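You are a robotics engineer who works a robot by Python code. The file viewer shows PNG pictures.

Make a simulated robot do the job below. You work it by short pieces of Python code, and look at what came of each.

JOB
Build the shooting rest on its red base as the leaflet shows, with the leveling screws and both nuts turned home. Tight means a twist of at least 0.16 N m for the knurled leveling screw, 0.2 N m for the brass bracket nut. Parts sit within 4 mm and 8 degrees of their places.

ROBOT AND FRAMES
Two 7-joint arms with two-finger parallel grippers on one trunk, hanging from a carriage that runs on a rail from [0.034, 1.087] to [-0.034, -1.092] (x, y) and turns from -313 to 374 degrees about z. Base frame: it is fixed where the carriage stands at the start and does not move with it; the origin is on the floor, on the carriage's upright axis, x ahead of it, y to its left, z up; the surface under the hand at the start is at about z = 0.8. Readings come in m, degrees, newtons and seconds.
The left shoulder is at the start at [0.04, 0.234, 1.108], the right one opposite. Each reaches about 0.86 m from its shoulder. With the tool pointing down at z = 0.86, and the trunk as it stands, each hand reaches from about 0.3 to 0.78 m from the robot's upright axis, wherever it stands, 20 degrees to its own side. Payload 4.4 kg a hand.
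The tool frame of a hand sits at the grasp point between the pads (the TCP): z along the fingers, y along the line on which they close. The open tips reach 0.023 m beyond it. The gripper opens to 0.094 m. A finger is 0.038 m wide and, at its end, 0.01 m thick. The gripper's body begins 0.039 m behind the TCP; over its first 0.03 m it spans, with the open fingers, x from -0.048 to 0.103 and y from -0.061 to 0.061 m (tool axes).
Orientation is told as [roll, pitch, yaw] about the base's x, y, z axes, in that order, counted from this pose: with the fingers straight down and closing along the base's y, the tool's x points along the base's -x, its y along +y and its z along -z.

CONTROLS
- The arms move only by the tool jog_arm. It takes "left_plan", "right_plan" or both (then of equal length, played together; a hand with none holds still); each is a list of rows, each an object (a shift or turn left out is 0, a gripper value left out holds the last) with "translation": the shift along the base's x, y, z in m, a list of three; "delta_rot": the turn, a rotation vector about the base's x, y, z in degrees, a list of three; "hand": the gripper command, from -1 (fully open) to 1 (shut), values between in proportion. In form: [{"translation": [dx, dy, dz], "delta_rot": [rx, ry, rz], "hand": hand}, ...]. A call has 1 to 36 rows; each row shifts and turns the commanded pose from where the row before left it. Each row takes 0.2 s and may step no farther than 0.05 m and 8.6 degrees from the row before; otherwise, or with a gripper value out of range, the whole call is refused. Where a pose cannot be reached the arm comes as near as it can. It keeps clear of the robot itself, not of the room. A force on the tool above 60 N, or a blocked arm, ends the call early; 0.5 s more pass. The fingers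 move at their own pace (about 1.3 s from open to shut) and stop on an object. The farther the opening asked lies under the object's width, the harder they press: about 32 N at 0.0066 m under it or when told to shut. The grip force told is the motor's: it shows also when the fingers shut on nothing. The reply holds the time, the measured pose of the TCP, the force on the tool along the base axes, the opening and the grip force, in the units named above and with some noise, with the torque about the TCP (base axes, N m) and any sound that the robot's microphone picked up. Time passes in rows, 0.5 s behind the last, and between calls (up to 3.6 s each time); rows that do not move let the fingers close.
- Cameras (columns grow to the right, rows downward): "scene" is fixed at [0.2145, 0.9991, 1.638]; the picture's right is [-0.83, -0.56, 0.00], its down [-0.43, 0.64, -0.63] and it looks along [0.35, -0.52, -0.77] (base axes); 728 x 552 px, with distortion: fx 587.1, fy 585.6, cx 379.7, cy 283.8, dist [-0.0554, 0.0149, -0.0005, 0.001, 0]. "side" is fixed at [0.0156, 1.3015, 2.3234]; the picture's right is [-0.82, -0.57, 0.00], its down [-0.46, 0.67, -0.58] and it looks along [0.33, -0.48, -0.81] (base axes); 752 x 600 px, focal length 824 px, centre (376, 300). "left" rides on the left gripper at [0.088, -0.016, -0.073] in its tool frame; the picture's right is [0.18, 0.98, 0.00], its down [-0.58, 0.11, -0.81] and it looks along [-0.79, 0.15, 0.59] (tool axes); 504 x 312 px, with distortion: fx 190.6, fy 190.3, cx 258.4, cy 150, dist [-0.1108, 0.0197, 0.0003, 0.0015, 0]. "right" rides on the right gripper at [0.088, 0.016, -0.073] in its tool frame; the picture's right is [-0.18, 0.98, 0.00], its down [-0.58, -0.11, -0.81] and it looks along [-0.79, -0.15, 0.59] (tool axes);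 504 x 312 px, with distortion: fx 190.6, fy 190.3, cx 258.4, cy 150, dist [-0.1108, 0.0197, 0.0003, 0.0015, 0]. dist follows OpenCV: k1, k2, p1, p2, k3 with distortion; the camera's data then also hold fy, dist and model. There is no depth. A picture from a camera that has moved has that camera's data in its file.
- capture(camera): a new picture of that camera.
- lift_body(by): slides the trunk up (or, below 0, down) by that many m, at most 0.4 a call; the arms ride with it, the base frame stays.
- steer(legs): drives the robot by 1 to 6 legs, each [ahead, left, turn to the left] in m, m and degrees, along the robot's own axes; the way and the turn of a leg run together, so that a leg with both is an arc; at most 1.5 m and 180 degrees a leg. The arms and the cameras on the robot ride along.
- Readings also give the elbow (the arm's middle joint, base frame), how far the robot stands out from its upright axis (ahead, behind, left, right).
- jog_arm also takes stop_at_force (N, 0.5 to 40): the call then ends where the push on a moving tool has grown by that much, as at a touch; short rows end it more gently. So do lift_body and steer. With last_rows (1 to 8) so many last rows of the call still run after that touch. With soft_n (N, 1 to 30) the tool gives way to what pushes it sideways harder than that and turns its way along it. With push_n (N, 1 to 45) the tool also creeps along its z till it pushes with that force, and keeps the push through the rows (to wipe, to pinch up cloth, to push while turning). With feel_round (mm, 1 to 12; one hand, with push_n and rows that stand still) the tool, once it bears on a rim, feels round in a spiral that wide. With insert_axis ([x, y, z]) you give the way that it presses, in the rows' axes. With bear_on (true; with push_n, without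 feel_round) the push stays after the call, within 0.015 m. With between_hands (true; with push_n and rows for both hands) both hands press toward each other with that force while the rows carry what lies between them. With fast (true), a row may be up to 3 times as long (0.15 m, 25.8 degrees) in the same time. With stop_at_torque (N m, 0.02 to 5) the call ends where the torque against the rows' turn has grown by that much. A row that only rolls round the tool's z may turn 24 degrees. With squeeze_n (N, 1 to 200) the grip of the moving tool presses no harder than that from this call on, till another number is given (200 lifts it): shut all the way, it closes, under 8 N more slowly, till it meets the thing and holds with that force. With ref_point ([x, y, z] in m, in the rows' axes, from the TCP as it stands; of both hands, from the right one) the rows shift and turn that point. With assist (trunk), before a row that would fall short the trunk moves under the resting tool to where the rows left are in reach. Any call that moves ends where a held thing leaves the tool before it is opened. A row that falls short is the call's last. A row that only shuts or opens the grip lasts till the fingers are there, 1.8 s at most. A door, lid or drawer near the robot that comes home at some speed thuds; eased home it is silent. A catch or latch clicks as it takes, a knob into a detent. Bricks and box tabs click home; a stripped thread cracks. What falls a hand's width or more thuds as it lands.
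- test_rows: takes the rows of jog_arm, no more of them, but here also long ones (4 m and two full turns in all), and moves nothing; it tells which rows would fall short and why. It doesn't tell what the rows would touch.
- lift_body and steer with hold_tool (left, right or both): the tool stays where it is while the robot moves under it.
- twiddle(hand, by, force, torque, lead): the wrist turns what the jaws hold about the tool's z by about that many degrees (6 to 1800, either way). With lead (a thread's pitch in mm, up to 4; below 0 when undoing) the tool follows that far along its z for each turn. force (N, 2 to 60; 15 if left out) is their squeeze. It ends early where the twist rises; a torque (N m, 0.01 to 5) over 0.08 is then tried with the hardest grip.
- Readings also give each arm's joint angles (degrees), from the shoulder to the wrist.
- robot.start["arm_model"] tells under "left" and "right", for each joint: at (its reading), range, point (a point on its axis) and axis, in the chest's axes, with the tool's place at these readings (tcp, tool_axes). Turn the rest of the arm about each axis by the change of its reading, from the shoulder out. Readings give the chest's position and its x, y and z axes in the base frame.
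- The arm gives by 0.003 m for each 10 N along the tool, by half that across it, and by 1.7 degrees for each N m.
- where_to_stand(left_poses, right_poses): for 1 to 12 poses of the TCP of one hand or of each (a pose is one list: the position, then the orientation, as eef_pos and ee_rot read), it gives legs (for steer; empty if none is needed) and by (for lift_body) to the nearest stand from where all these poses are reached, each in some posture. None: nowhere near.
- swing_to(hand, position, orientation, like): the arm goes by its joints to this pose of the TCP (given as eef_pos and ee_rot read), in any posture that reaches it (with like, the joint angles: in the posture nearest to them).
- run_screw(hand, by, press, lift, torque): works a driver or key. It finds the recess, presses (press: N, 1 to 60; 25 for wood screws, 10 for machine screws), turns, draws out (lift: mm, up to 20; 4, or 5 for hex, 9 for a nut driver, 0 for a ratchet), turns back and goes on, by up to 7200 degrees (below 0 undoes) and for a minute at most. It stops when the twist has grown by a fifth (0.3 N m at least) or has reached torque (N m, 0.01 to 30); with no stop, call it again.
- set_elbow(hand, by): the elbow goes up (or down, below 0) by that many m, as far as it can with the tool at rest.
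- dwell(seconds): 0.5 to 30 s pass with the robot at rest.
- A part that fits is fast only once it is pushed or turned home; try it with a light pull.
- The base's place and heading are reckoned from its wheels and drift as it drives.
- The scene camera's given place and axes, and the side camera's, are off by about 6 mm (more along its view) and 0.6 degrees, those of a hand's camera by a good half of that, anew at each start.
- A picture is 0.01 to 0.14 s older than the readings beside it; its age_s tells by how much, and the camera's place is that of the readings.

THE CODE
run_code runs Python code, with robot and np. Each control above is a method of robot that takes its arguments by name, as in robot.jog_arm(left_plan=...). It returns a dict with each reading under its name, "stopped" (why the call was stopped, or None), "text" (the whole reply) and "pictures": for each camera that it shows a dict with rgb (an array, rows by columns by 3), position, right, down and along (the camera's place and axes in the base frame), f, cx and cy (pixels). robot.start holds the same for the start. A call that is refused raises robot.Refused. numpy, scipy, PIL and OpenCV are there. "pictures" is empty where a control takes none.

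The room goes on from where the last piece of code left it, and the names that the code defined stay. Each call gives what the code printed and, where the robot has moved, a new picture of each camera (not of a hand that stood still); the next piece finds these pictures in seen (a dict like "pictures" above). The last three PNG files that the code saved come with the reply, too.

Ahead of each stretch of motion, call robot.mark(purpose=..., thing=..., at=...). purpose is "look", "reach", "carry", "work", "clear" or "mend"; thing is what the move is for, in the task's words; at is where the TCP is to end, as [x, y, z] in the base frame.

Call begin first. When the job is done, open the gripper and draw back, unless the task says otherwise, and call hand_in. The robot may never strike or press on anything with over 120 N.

Request:
begin()

```text
The code runs in /workdir/runs/start0.
time_s: 0.0
left_eef_pos: [0.3208, 0.3718, 1.0906]
left_ee_rot: [-0.1, -0.1, 0.1]
left_contact_force: [0.7, 0.6, -0.6]
left_moment: [0.0, -0.01, 0.0]
left_gripper_width: 0.094
left_finger_force: 0.0
left_joint angles: [-2.0, 109.3, 19.9, 132.1, 116.0, -89.5, 45.8]
left_elbow: [0.0731, 0.583, 1.2432]
right_eef_pos: [0.5093, 0.0971, 1.151]
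right_ee_rot: [0.0, 0.1, 0.1]
right_contact_force: [-0.6, 0.0, -0.6]
right_moment: [0.01, -0.01, 0.0]
right_gripper_width: 0.0941
right_finger_force: 0.0
right_joint angles: [104.4, -1.7, -75.5, 70.2, -80.7, 107.9, -104.8]
right_elbow: [0.4011, -0.1921, 1.2044]
trunk travel left (down, up): [-0.325, 0.445]
robot x, y, heading: [-0.0044, 0.0003, 0.0]
stands out: [0.557, 0.094, 0.666, 0.294]
chest position: [-0.0005, 0.0001, 1.1078]
chest axes: [[1.0, 0.0, 0.0], [0.0, 1.0, 0.0], [0.0, 0.0, 1.0]]
at 0 s; pictures: scene, right, left, side
```

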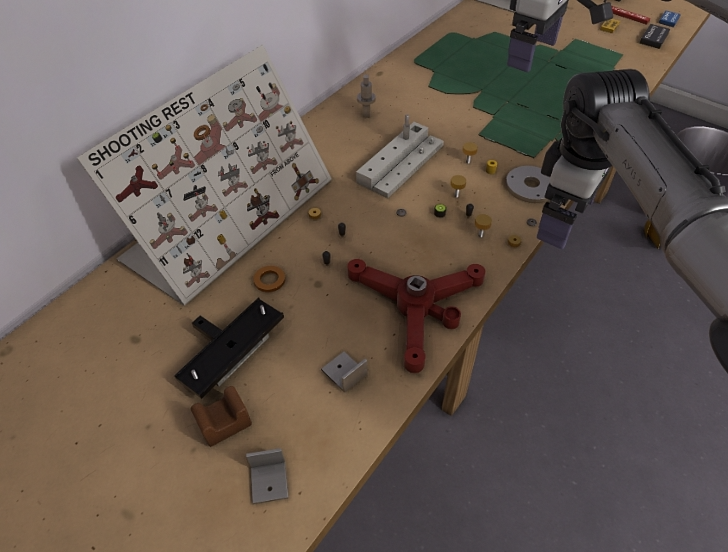

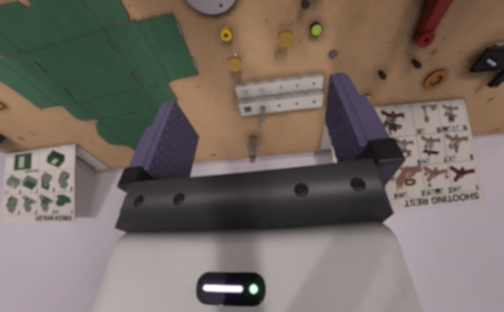

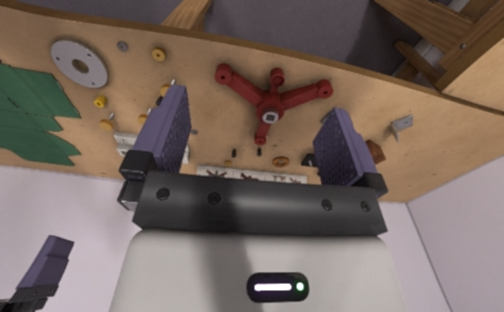

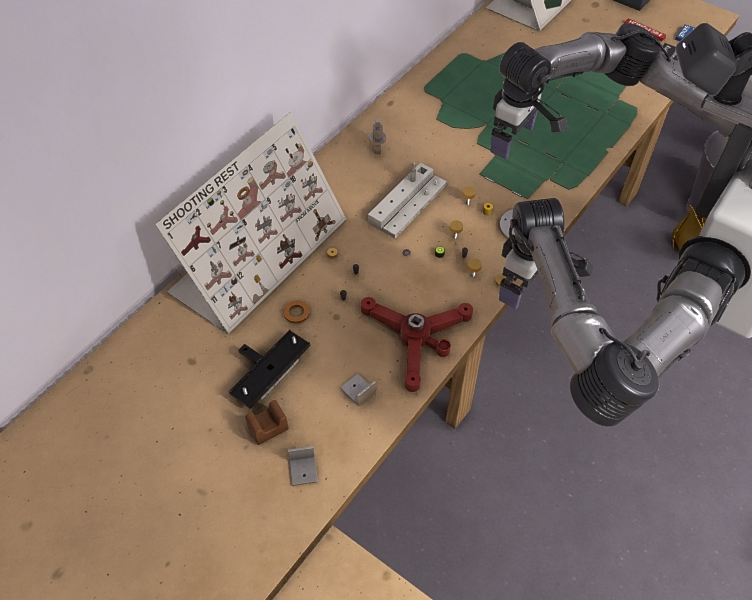

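```python
import numpy as np, cv2, json
from PIL import Image
print(robot.start.keys())
for k,v in robot.start['pictures'].items():
    print(k,{a:(b if a!='rgb' else b.shape) for a,b in v.items()})
print(json.dumps(robot.start['arm_model'],default=lambda o:np.array(o).tolist()))
def crop(rgb,x0,y0,x1,y1,s,name):
    im=Image.fromarray(np.asarray(rgb)[y0:y1,x0:x1]).resize((int((x1-x0)*s),int((y1-y0)*s)),Image.LANCZOS)
    im.save(name); return im
P0=robot.start['pictures']
crop(P0['scene']['rgb'],70,40,340,310,5,'a.png')
crop(P0['side']['rgb'],145,105,355,340,6,'b.png')
crop(P0['scene']['rgb'],300,60,560,400,4,'c.png')
```

```text
dict_keys(['stopped', 'text', 'time_s', 'left_eef_pos', 'left_ee_rot', 'left_contact_force', 'left_moment', 'left_gripper_width', 'left_finger_force', 'left_joint angles', 'left_elbow', 'right_eef_pos', 'right_ee_rot', 'right_contact_force', 'right_moment', 'right_gripper_width', 'right_finger_force', 'right_joint angles', 'right_elbow', 'trunk travel left (down, up)', 'robot x, y, heading', 'stands out', 'chest position', 'chest axes', 'pictures', 'arm_model'])
scene {'position': array([0.2145, 0.9991, 1.638 ]), 'right': array([-0.8297, -0.5583,  0.    ]), 'down': array([-0.4325,  0.6428, -0.6322]), 'along': array([ 0.353 , -0.5246, -0.7748]), 'f': 587.1, 'cx': 379.7, 'cy': 283.8, 'fy': 585.6, 'dist': array([-0.0554,  0.0149, -0.0005,  0.001 ,  0.    ]), 'model': 'radial', 'age_s': 0.12, 'rgb': (552, 728, 3)}
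right {'position': array([0.4218, 0.1134, 1.2229]), 'right': array([ 0.1854,  0.9827, -0.0018]), 'down': array([ 0.5832, -0.1085,  0.8051]), 'along': array([ 0.7909, -0.1503, -0.5932]), 'f': 190.6, 'cx': 258.4, 'cy': 150.0, 'fy': 190.3, 'dist': array([-0.1108,  0.0197,  0.0003,  0.0015,  0.    ]), 'model': 'radial', 'age_s': 0.128, 'rgb': (312, 504, 3)}
left {'position': array([0.233 , 0.3541, 1.1623]), 'right': array([-0.1852,  0.9827, -0.0018]), 'down': array([0.5807, 0.111 , 0.8065]), 'along': array([ 0.7927,  0.1483, -0.5913]), 'f': 190.6, 'cx': 258.4, 'cy': 150.0, 'fy': 190.3, 'dist': array([-0.1108,  0.0197,  0.0003,  0.0015,  0.    ]), 'model': 'radial', 'age_s': 0.105, 'rgb': (312, 504, 3)}
side {'position': array([0.0156, 1.3015, 2.3234]), 'right': array([-0.8199, -0.5725,  0.    ]), 'down': array([-0.4644,  0.6651, -0.5847]), 'along': array([ 0.3348, -0.4794, -0.8112]), 'f': 824.2, 'cx': 376.0, 'cy': 300.0, 'age_s': 0.118, 'rgb': (600, 752, 3)}
{"left": {"at": [-1.97, 109.3, 19.87, 132.13, 116.0, -89.54, 45.82], "range": [[-66.0, 170.0], [-23.0, 147.0], [-147.0, 147.0], [2.0, 144.0], [-164.0, 164.0], [-115.0, 115.0], [-172.0, 172.0]], "point": [[0.04, 0.1614, 0.0], [0.04, 0.2344, 0.0], [0.0413, 0.3404, 0.0371], [0.074, 0.5843, 0.1328], [0.1669, 0.5292, 0.1457], [0.3213, 0.3706, 0.1439], [0.3213, 0.3706, 0.0889]], "axis": [[0.0, -1.0, 0.0], [0.9994, 0.0, -0.0343], [-0.0113, -0.9438, -0.3304], [0.3093, 0.3109, -0.8987], [-0.6977, 0.7164, 0.0077], [-0.7164, -0.6977, -0.0001], [-0.0003, 0.0001, 1.0]], "slides": [false, false, false, false, false, false, false], "tcp": [0.3213, 0.3706, -0.0181], "tool_axes": [[-1.0, -0.0011, -0.0003], [-0.0011, 1.0, -0.0001], [0.0003, -0.0001, -1.0]]}, "right": {"at": [104.39, -1.69, -75.46, 70.15, -80.67, 107.86, -104.81], "range":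 [[-66.0, 170.0], [-23.0, 147.0], [-147.0, 147.0], [2.0, 144.0], [-164.0, 164.0], [-115.0, 115.0], [-172.0, 172.0]], "point": [[0.04, -0.1614, 0.0], [0.04, -0.2343, 0.0], [0.1488, -0.231, 0.0279], [0.3998, -0.193, 0.1004], [0.4546, -0.1066, 0.1372], [0.5086, 0.0971, 0.205], [0.5086, 0.0971, 0.15]], "axis": [[0.0, -1.0, 0.0], [0.2485, 0.0, -0.9686], [0.9682, 0.0296, 0.2484], [-0.2334, -0.251, 0.9394], [0.244, 0.9201, 0.3065], [-0.9667, 0.2561, 0.0009], [-0.0009, 0.0, -1.0]], "slides": [false, false, false, false, false, false, false], "tcp": [0.5085, 0.0971, 0.043], "tool_axes": [[-1.0, 0.0005, 0.0009], [0.0005, 1.0, 0.0], [-0.0009, 0.0, -1.0]]}}
at 0 s; pictures: a.png, b.png, c.png
```

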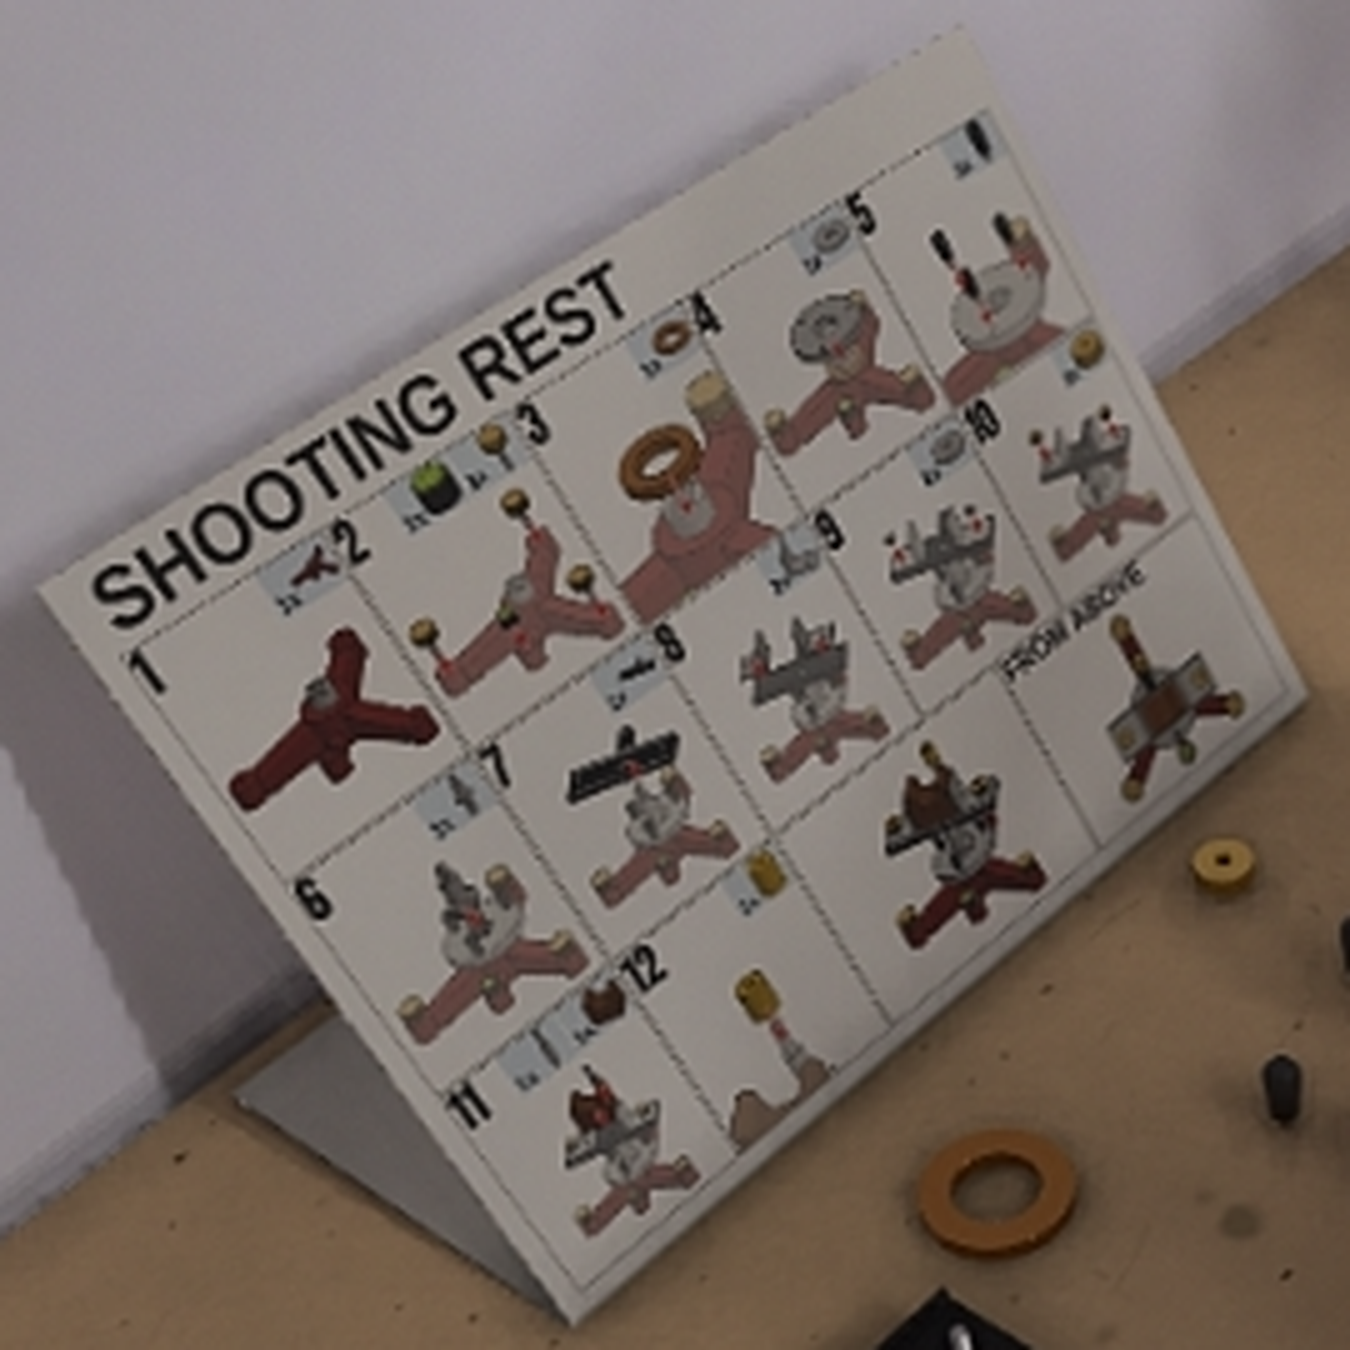

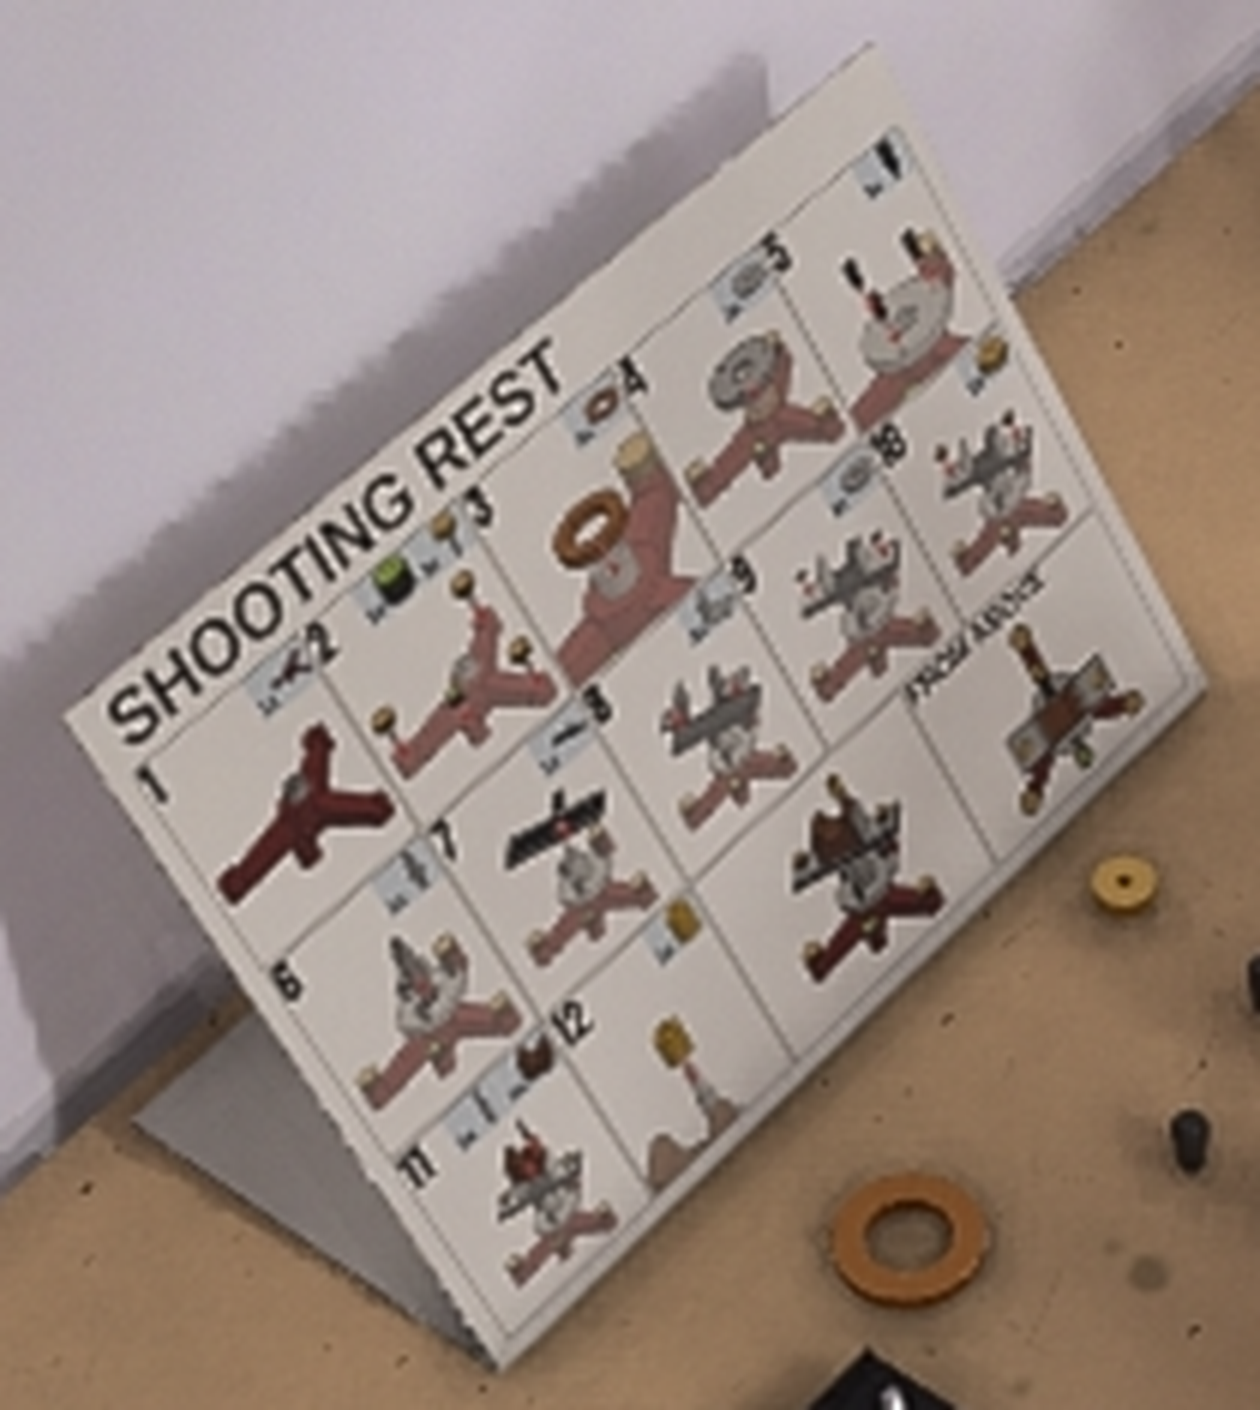

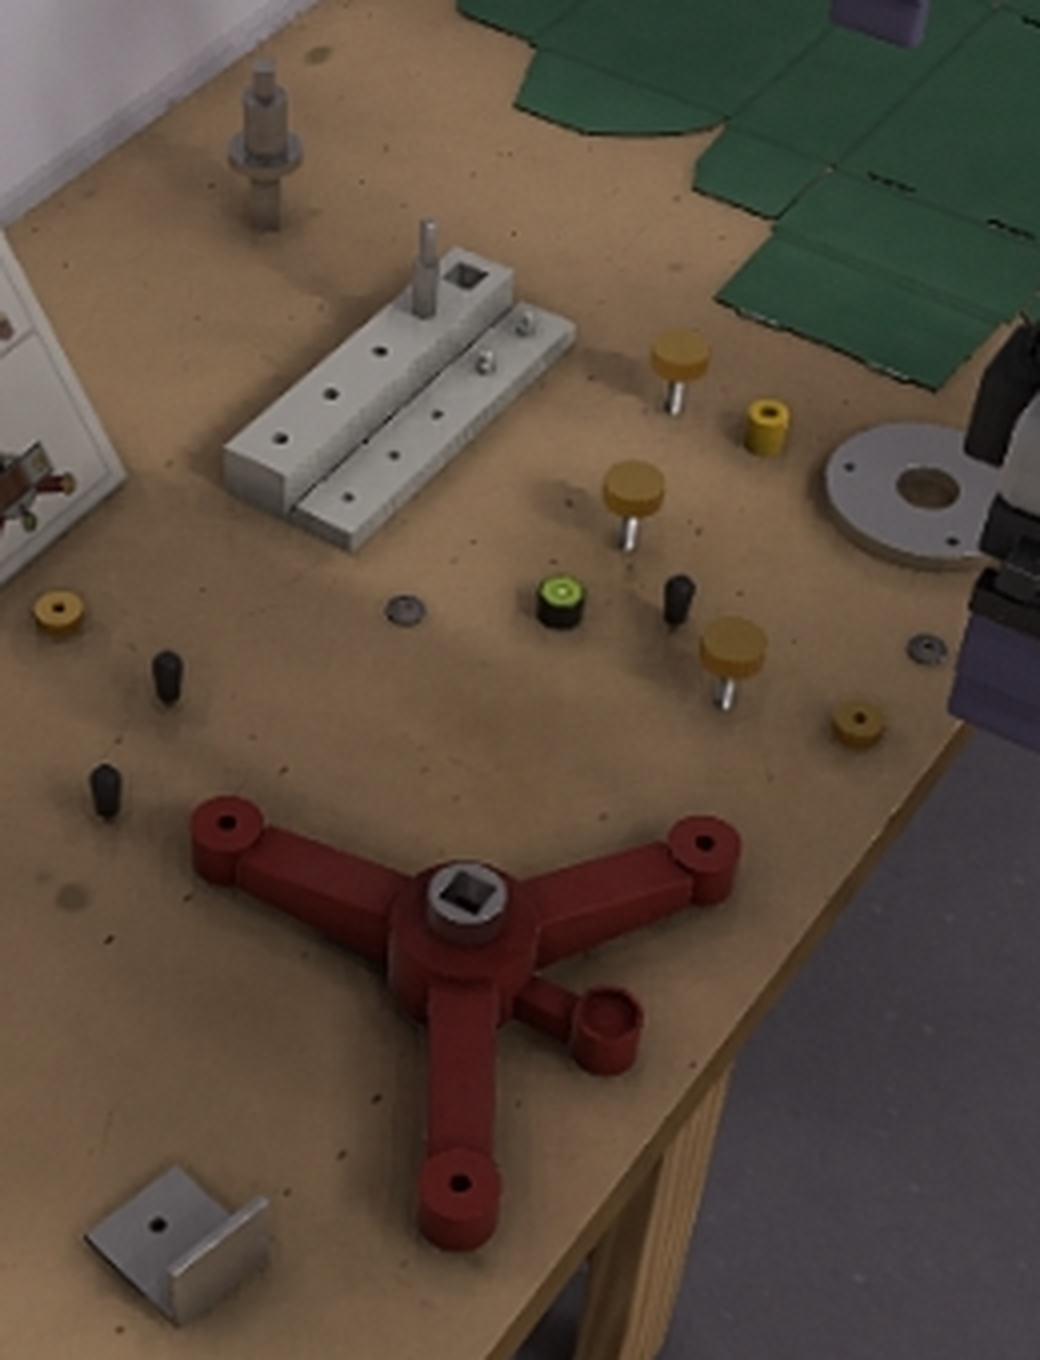

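```python
def avg(cam,n=8):
    ims=[];p=None
    for i in range(n):
        r=robot.capture(camera=cam); p=r['pictures'][cam]; ims.append(np.asarray(p['rgb']).astype(np.float32))
    q=dict(p); q['rgb']=np.clip(np.mean(ims,0)+.5,0,255).astype(np.uint8); q['f32']=np.mean(ims,0); q['sd']=float(np.mean(np.std(ims,0)))
    return q
A0={c:avg(c,10) for c in ['scene','side','left','right']}
print({c:A0[c]['sd'] for c in A0})
def rect(p,quad,W,H,name,gain=1.5):
    M=cv2.getPerspectiveTransform(np.float32(quad),np.float32([[0,0],[W,0],[W,H],[0,H]]))
    im=cv2.warpPerspective(p['f32'],M,(W,H),flags=cv2.INTER_CUBIC)
    im=np.clip(im*gain,0,255).astype(np.uint8); Image.fromarray(im).save(name); return im
q=[(70+38/5-.5,40+590/5-.5),(70+962/5-.5,40+25/5-.5),(70+1305/5-.5,40+693/5-.5),(70+572/5-.5,40+1315/5-.5)]
Ls=rect(A0['scene'],q,1800,1300,'a.png',1.7)
q2=[(145+65/6-.5,105+715/6-.5),(145+872/6-.5,105+43/6-.5),(145+1203/6-.5,105+680/6-.5),(145+500/6-.5,105+1362/6-.5)]
Ld=rect(A0['side'],q2,1800,1300,'b.png',1.25)
```

```text
{'scene': 0.7061842679977417, 'side': 0.8203431367874146, 'left': 4.848931312561035, 'right': 3.7548892498016357}
at 0 s; pictures: a.png, b.png
```

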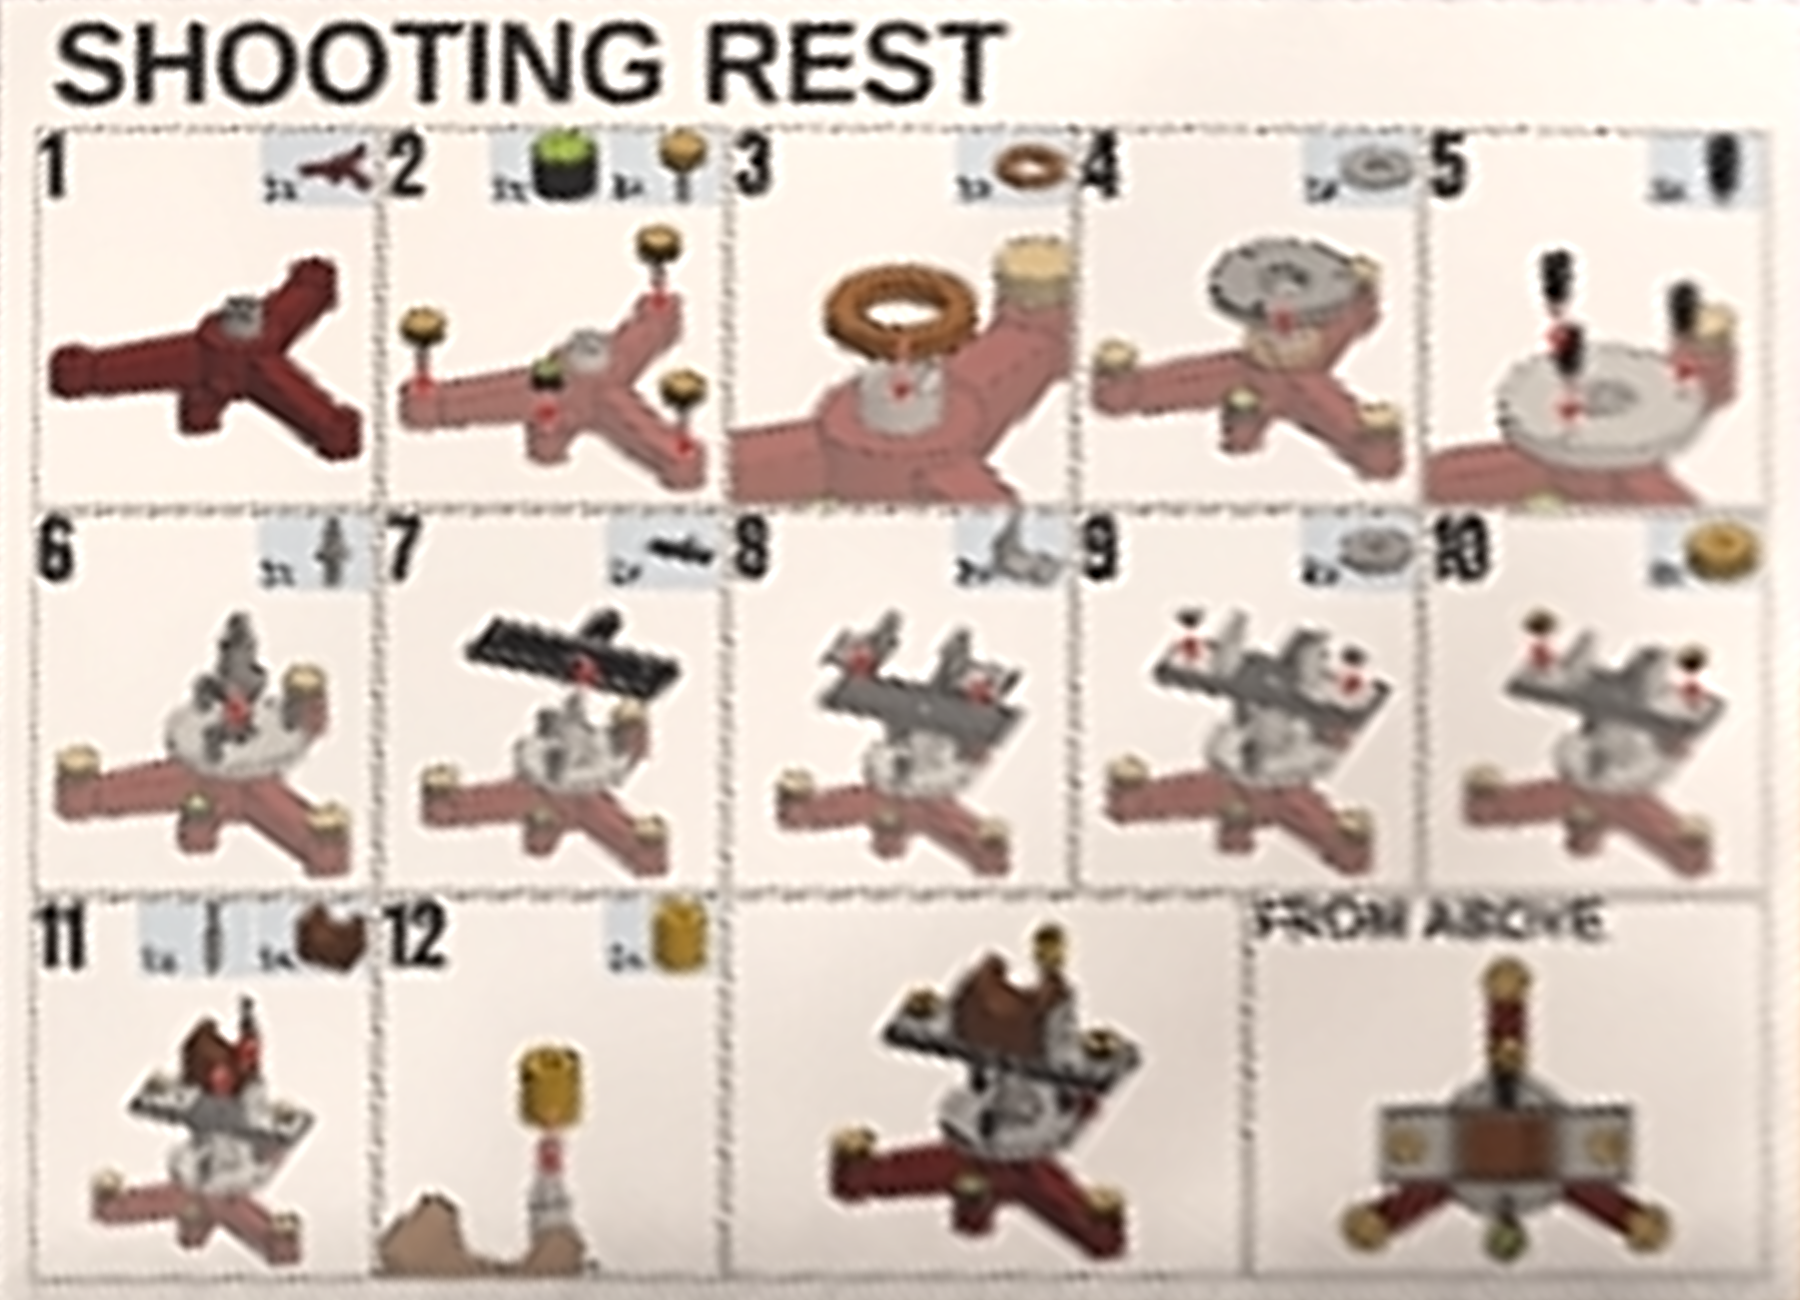

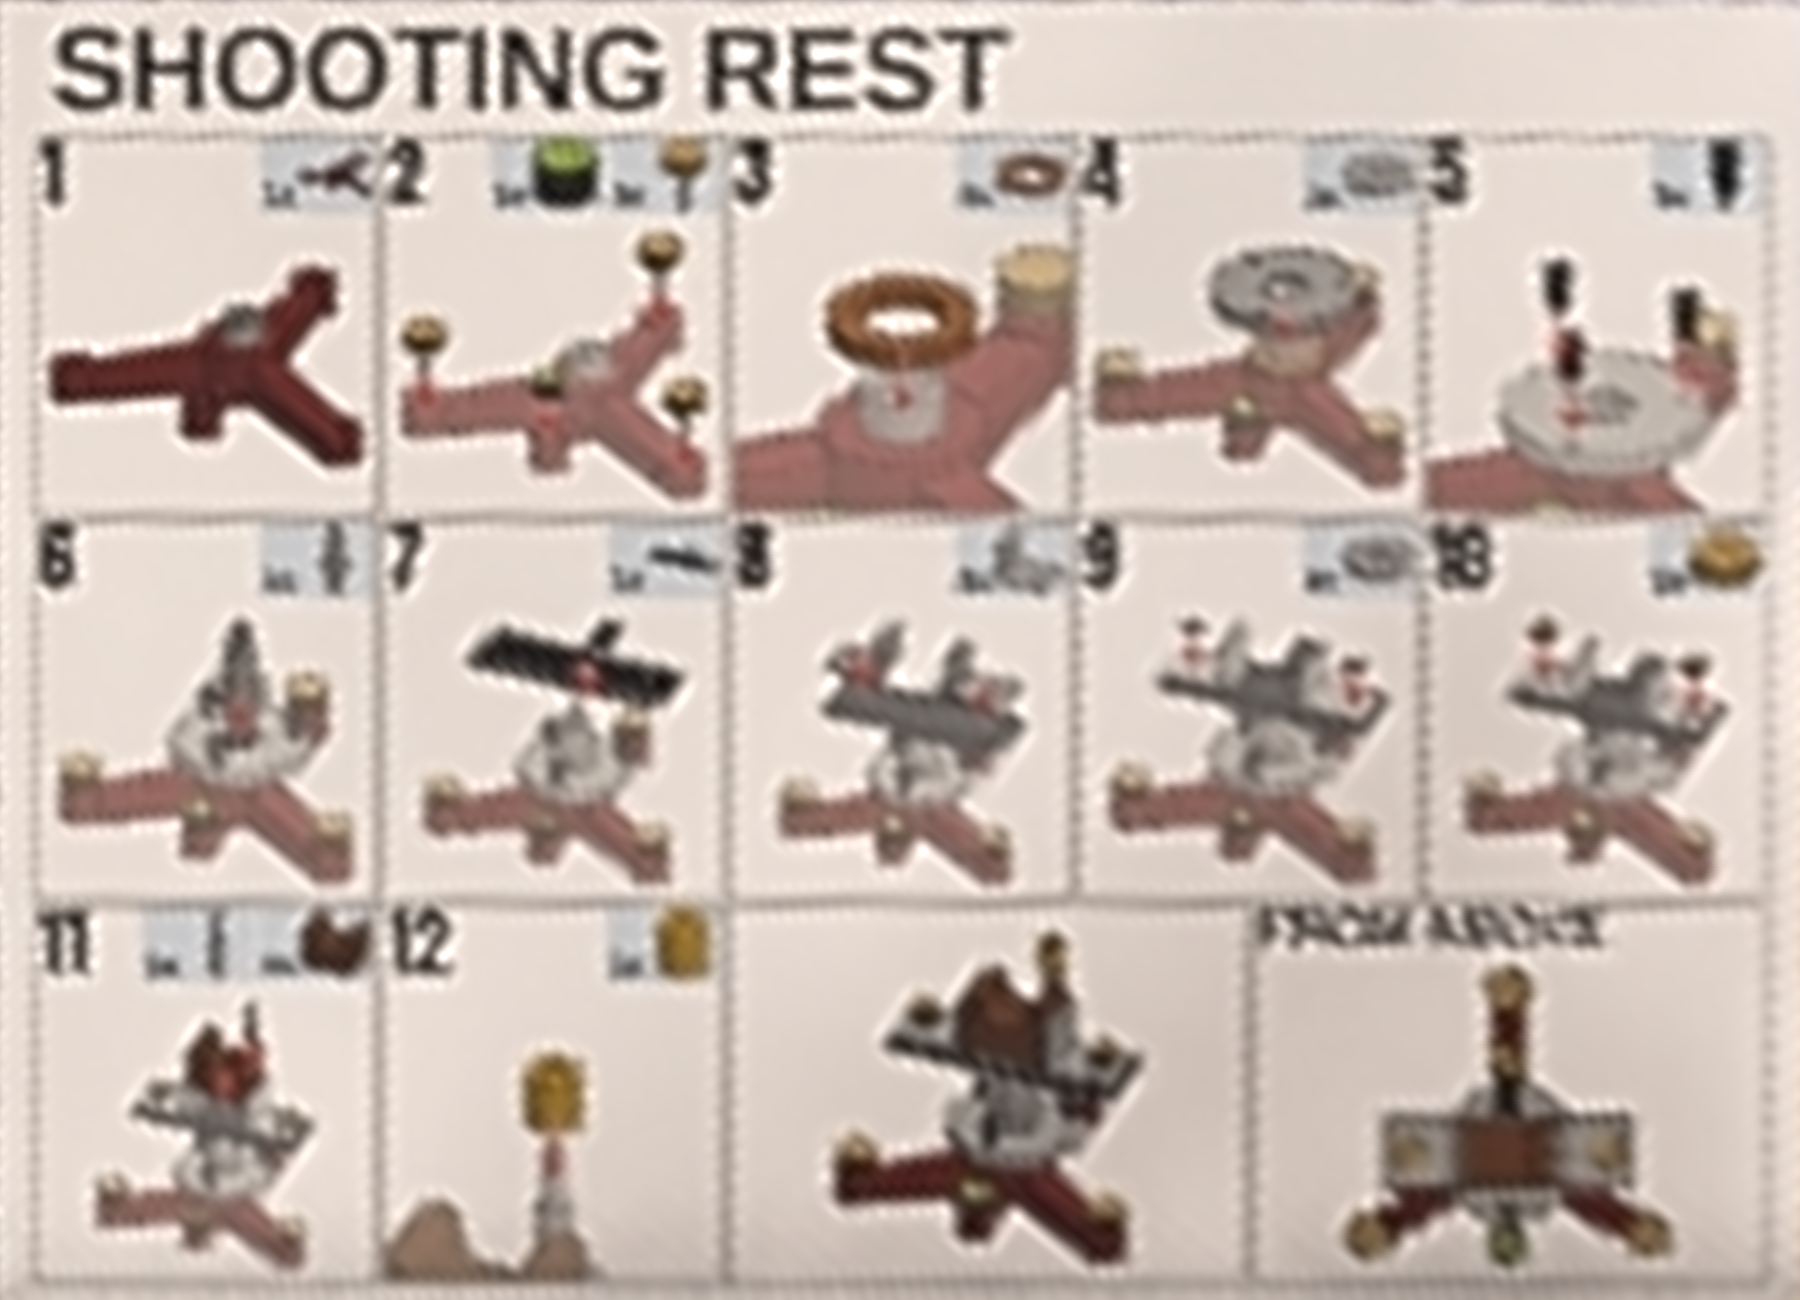

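```python
def zoom(p,x0,y0,x1,y1,s,name=None,gain=1.4,grid=10,gamma=1.0,pts=None):
    src=p['f32'] if 'f32' in p else np.asarray(p['rgb']).astype(np.float32)
    M=np.float32([[s,0,-x0*s],[0,s,-y0*s]])
    im=cv2.warpAffine(src,M,(int((x1-x0)*s),int((y1-y0)*s)),flags=cv2.INTER_CUBIC)
    im=np.clip(255*np.clip(im*gain/255,0,1)**gamma,0,255).astype(np.uint8).copy()
    if grid:
        for x in range(int(np.ceil(x0/grid)*grid),int(x1),grid):
            X=int((x-x0)*s); cv2.line(im,(X,0),(X,8),(255,255,0),1); cv2.putText(im,str(x),(X-10,20),0,0.4,(255,255,0),1)
        for y in range(int(np.ceil(y0/grid)*grid),int(y1),grid):
            Y=int((y-y0)*s); cv2.line(im,(0,Y),(8,Y),(255,255,0),1); cv2.putText(im,str(y),(10,Y+4),0,0.4,(255,255,0),1)
    if pts is not None:
        for col,pp in pts:
            for u,v in np.asarray(pp).reshape(-1,2):
                cv2.circle(im,(int(round((u-x0)*s)),int(round((v-y0)*s))),1,col,-1)
    if name: Image.fromarray(im).save(name)
    return im
zoom(A0['scene'],340,65,560,260,7,'a.png',1.6)
zoom(A0['scene'],160,230,500,510,4.5,'b.png',1.8,20,0.8)
zoom(A0['side'],340,110,540,310,7,'c.png',1.3)
```

```text
at 0 s; pictures: a.png, b.png, c.png
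```

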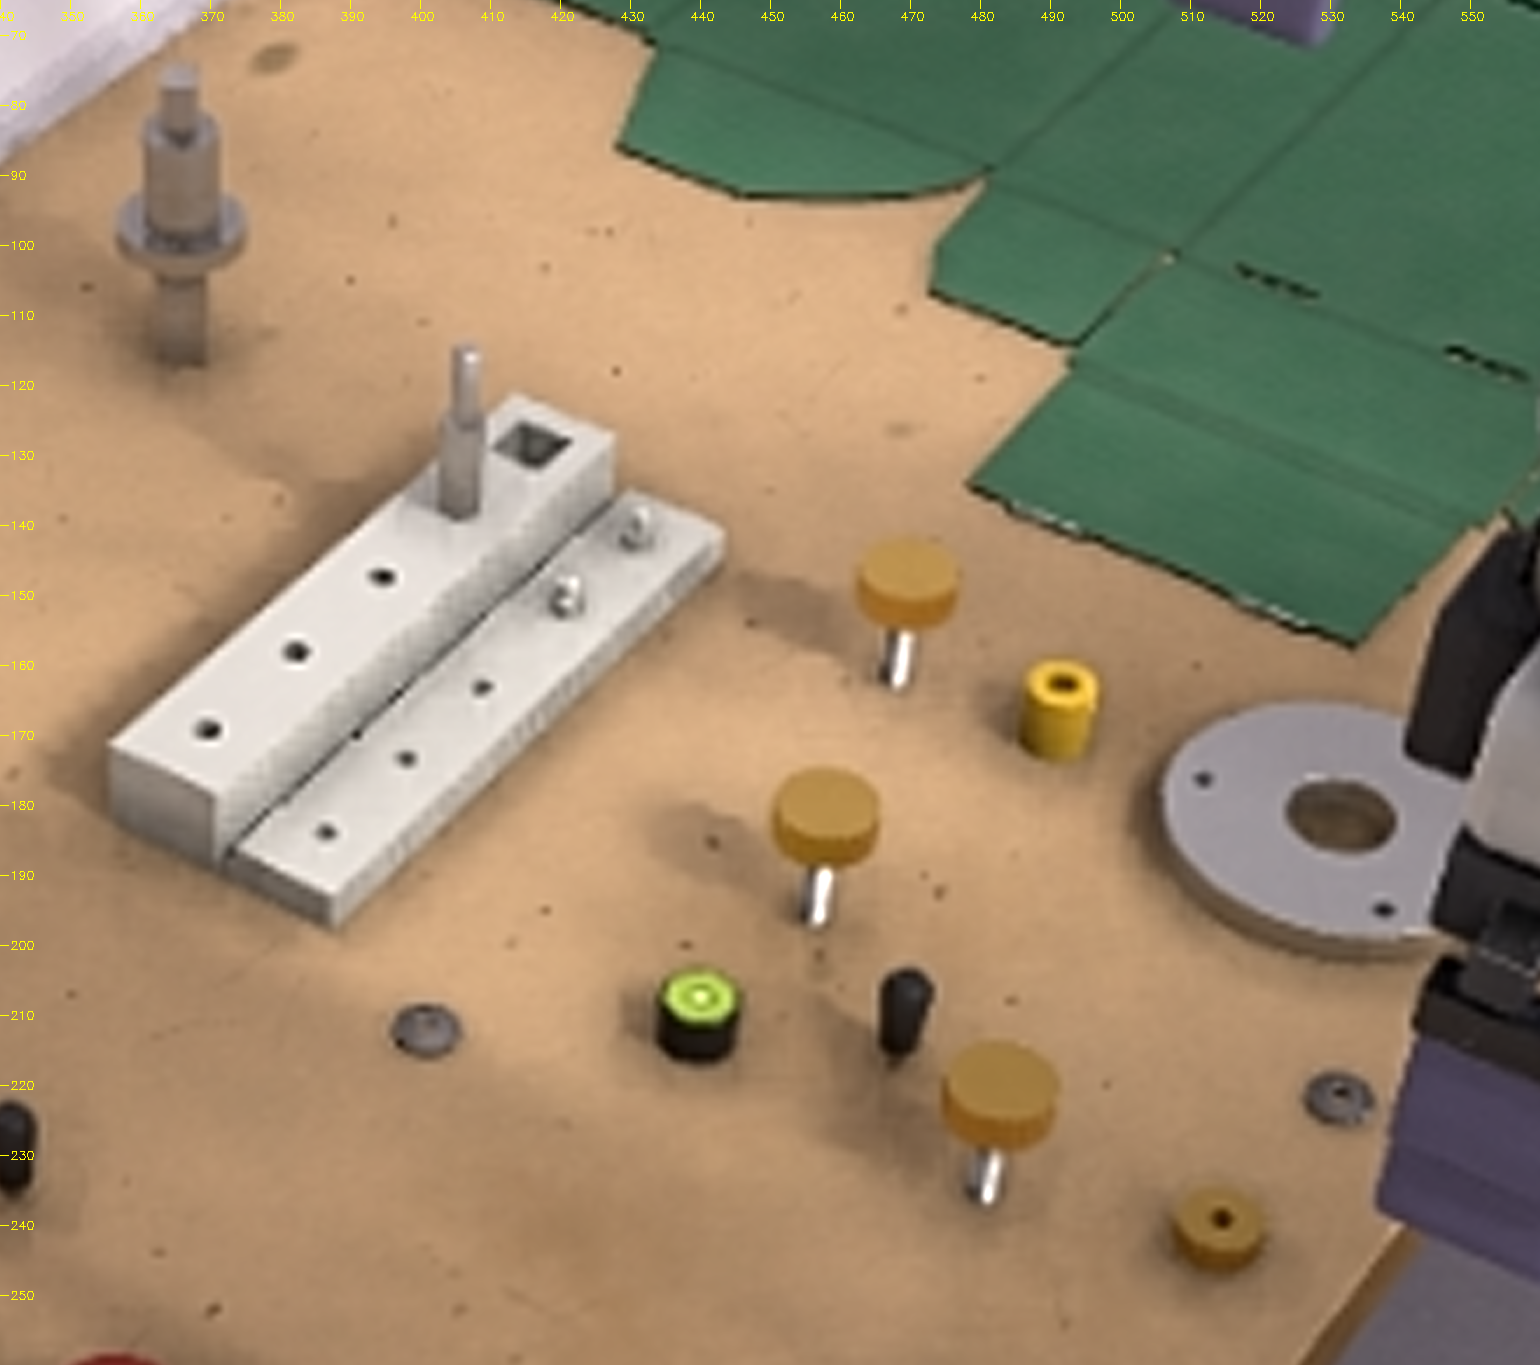

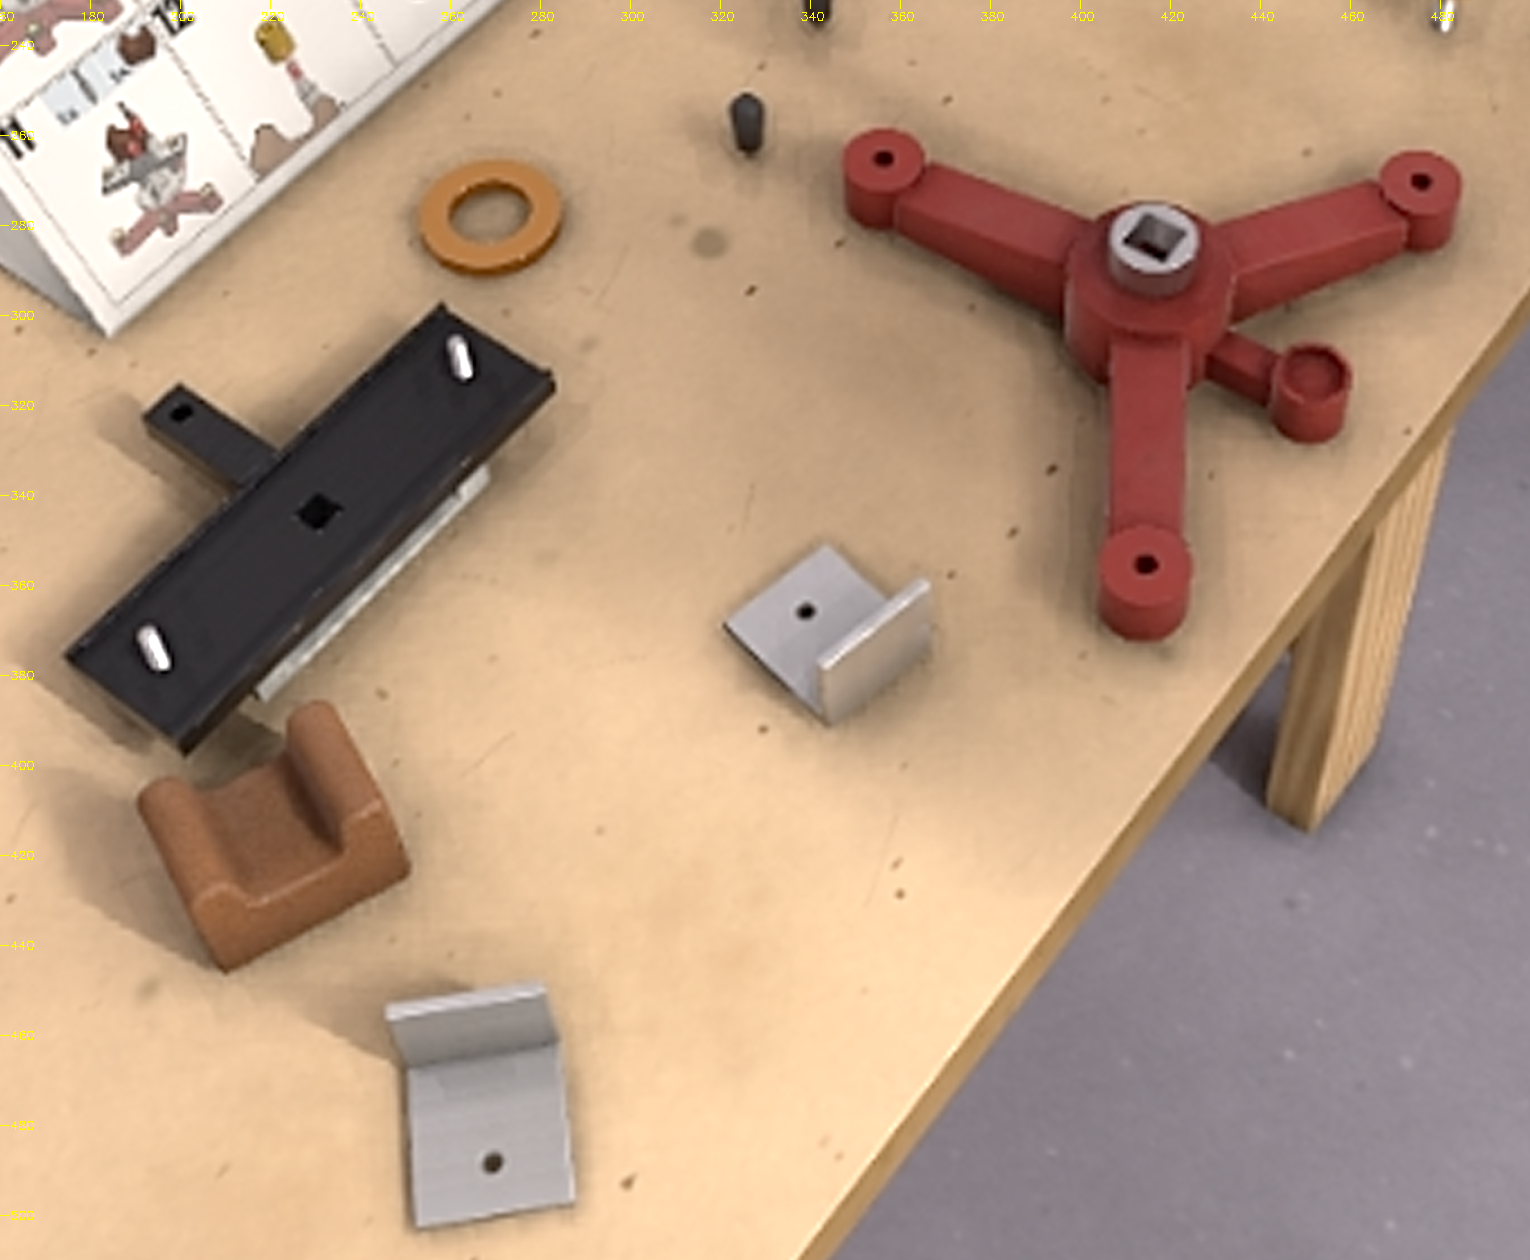

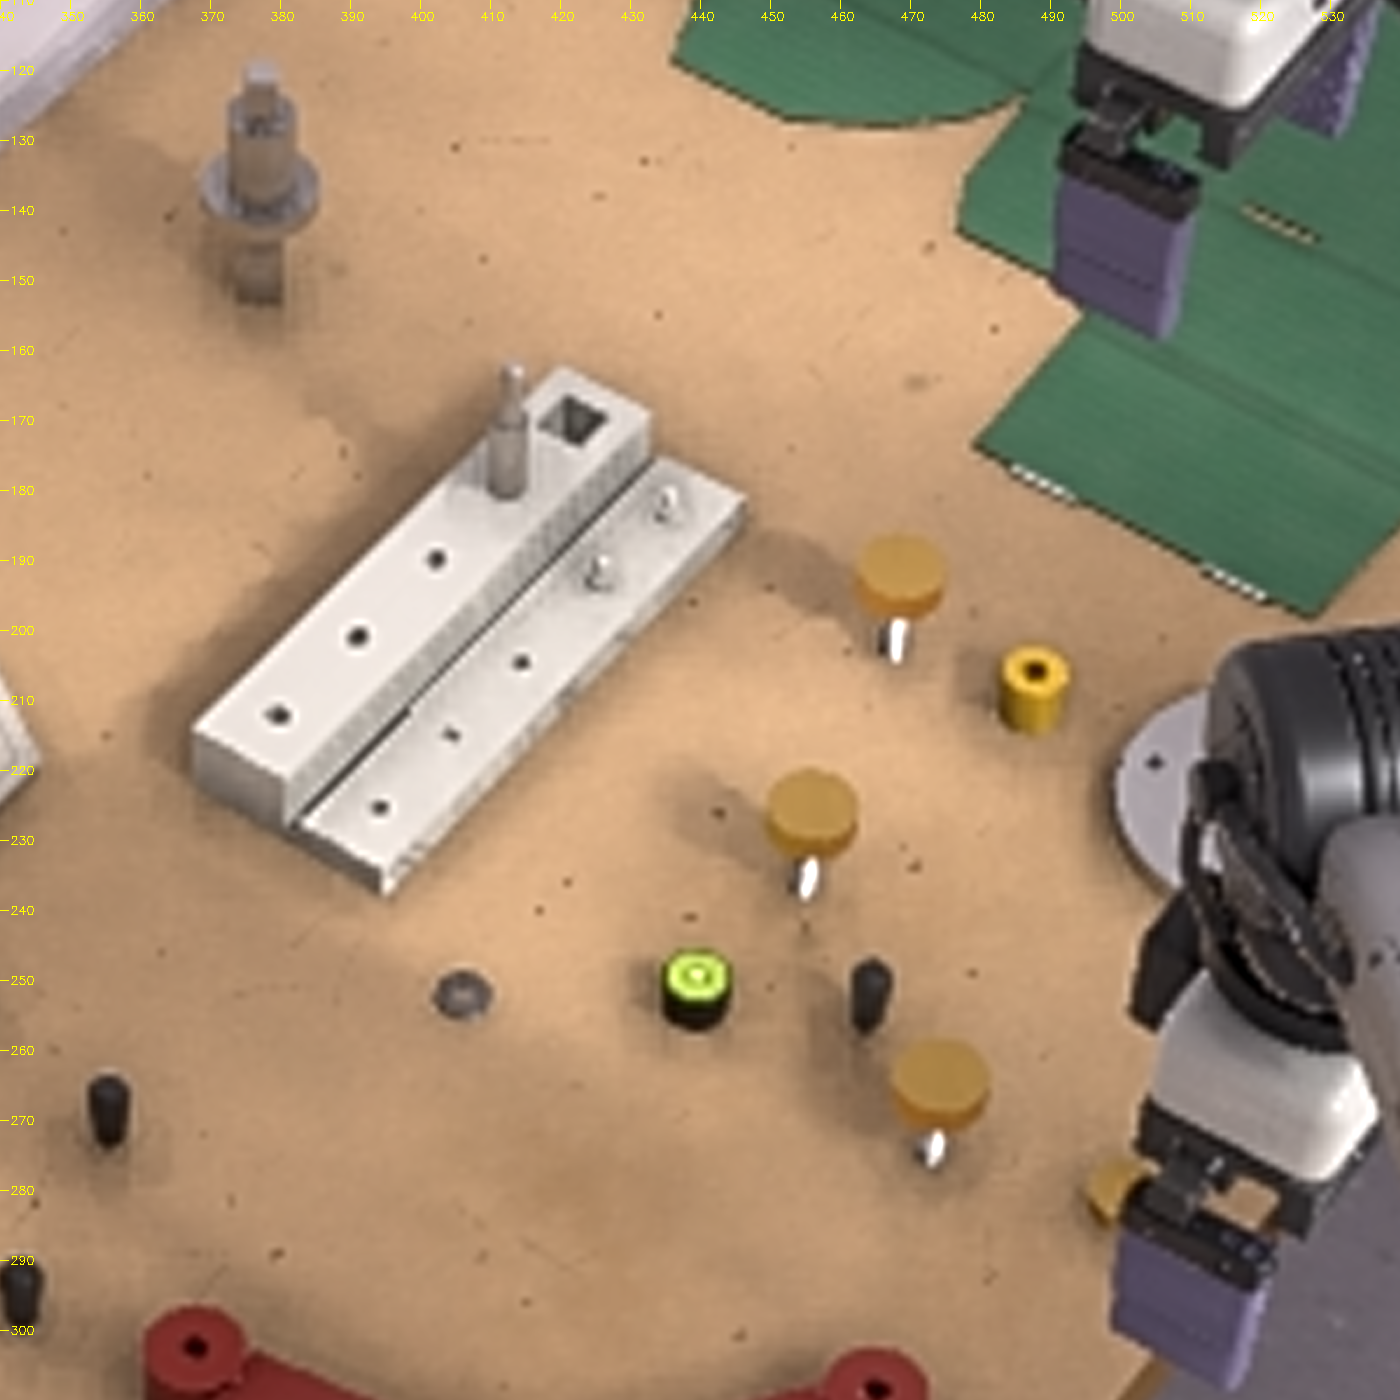

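```python
zoom(A0['left'],30,20,430,200,4.5,'a.png',1.6,20)
zoom(A0['right'],170,0,504,170,5,'b.png',1.6,20)
zoom(A0['side'],220,280,500,500,6,'c.png',1.4,20,0.8)
```

```text
at 0 s; pictures: a.png, b.png, c.png
```

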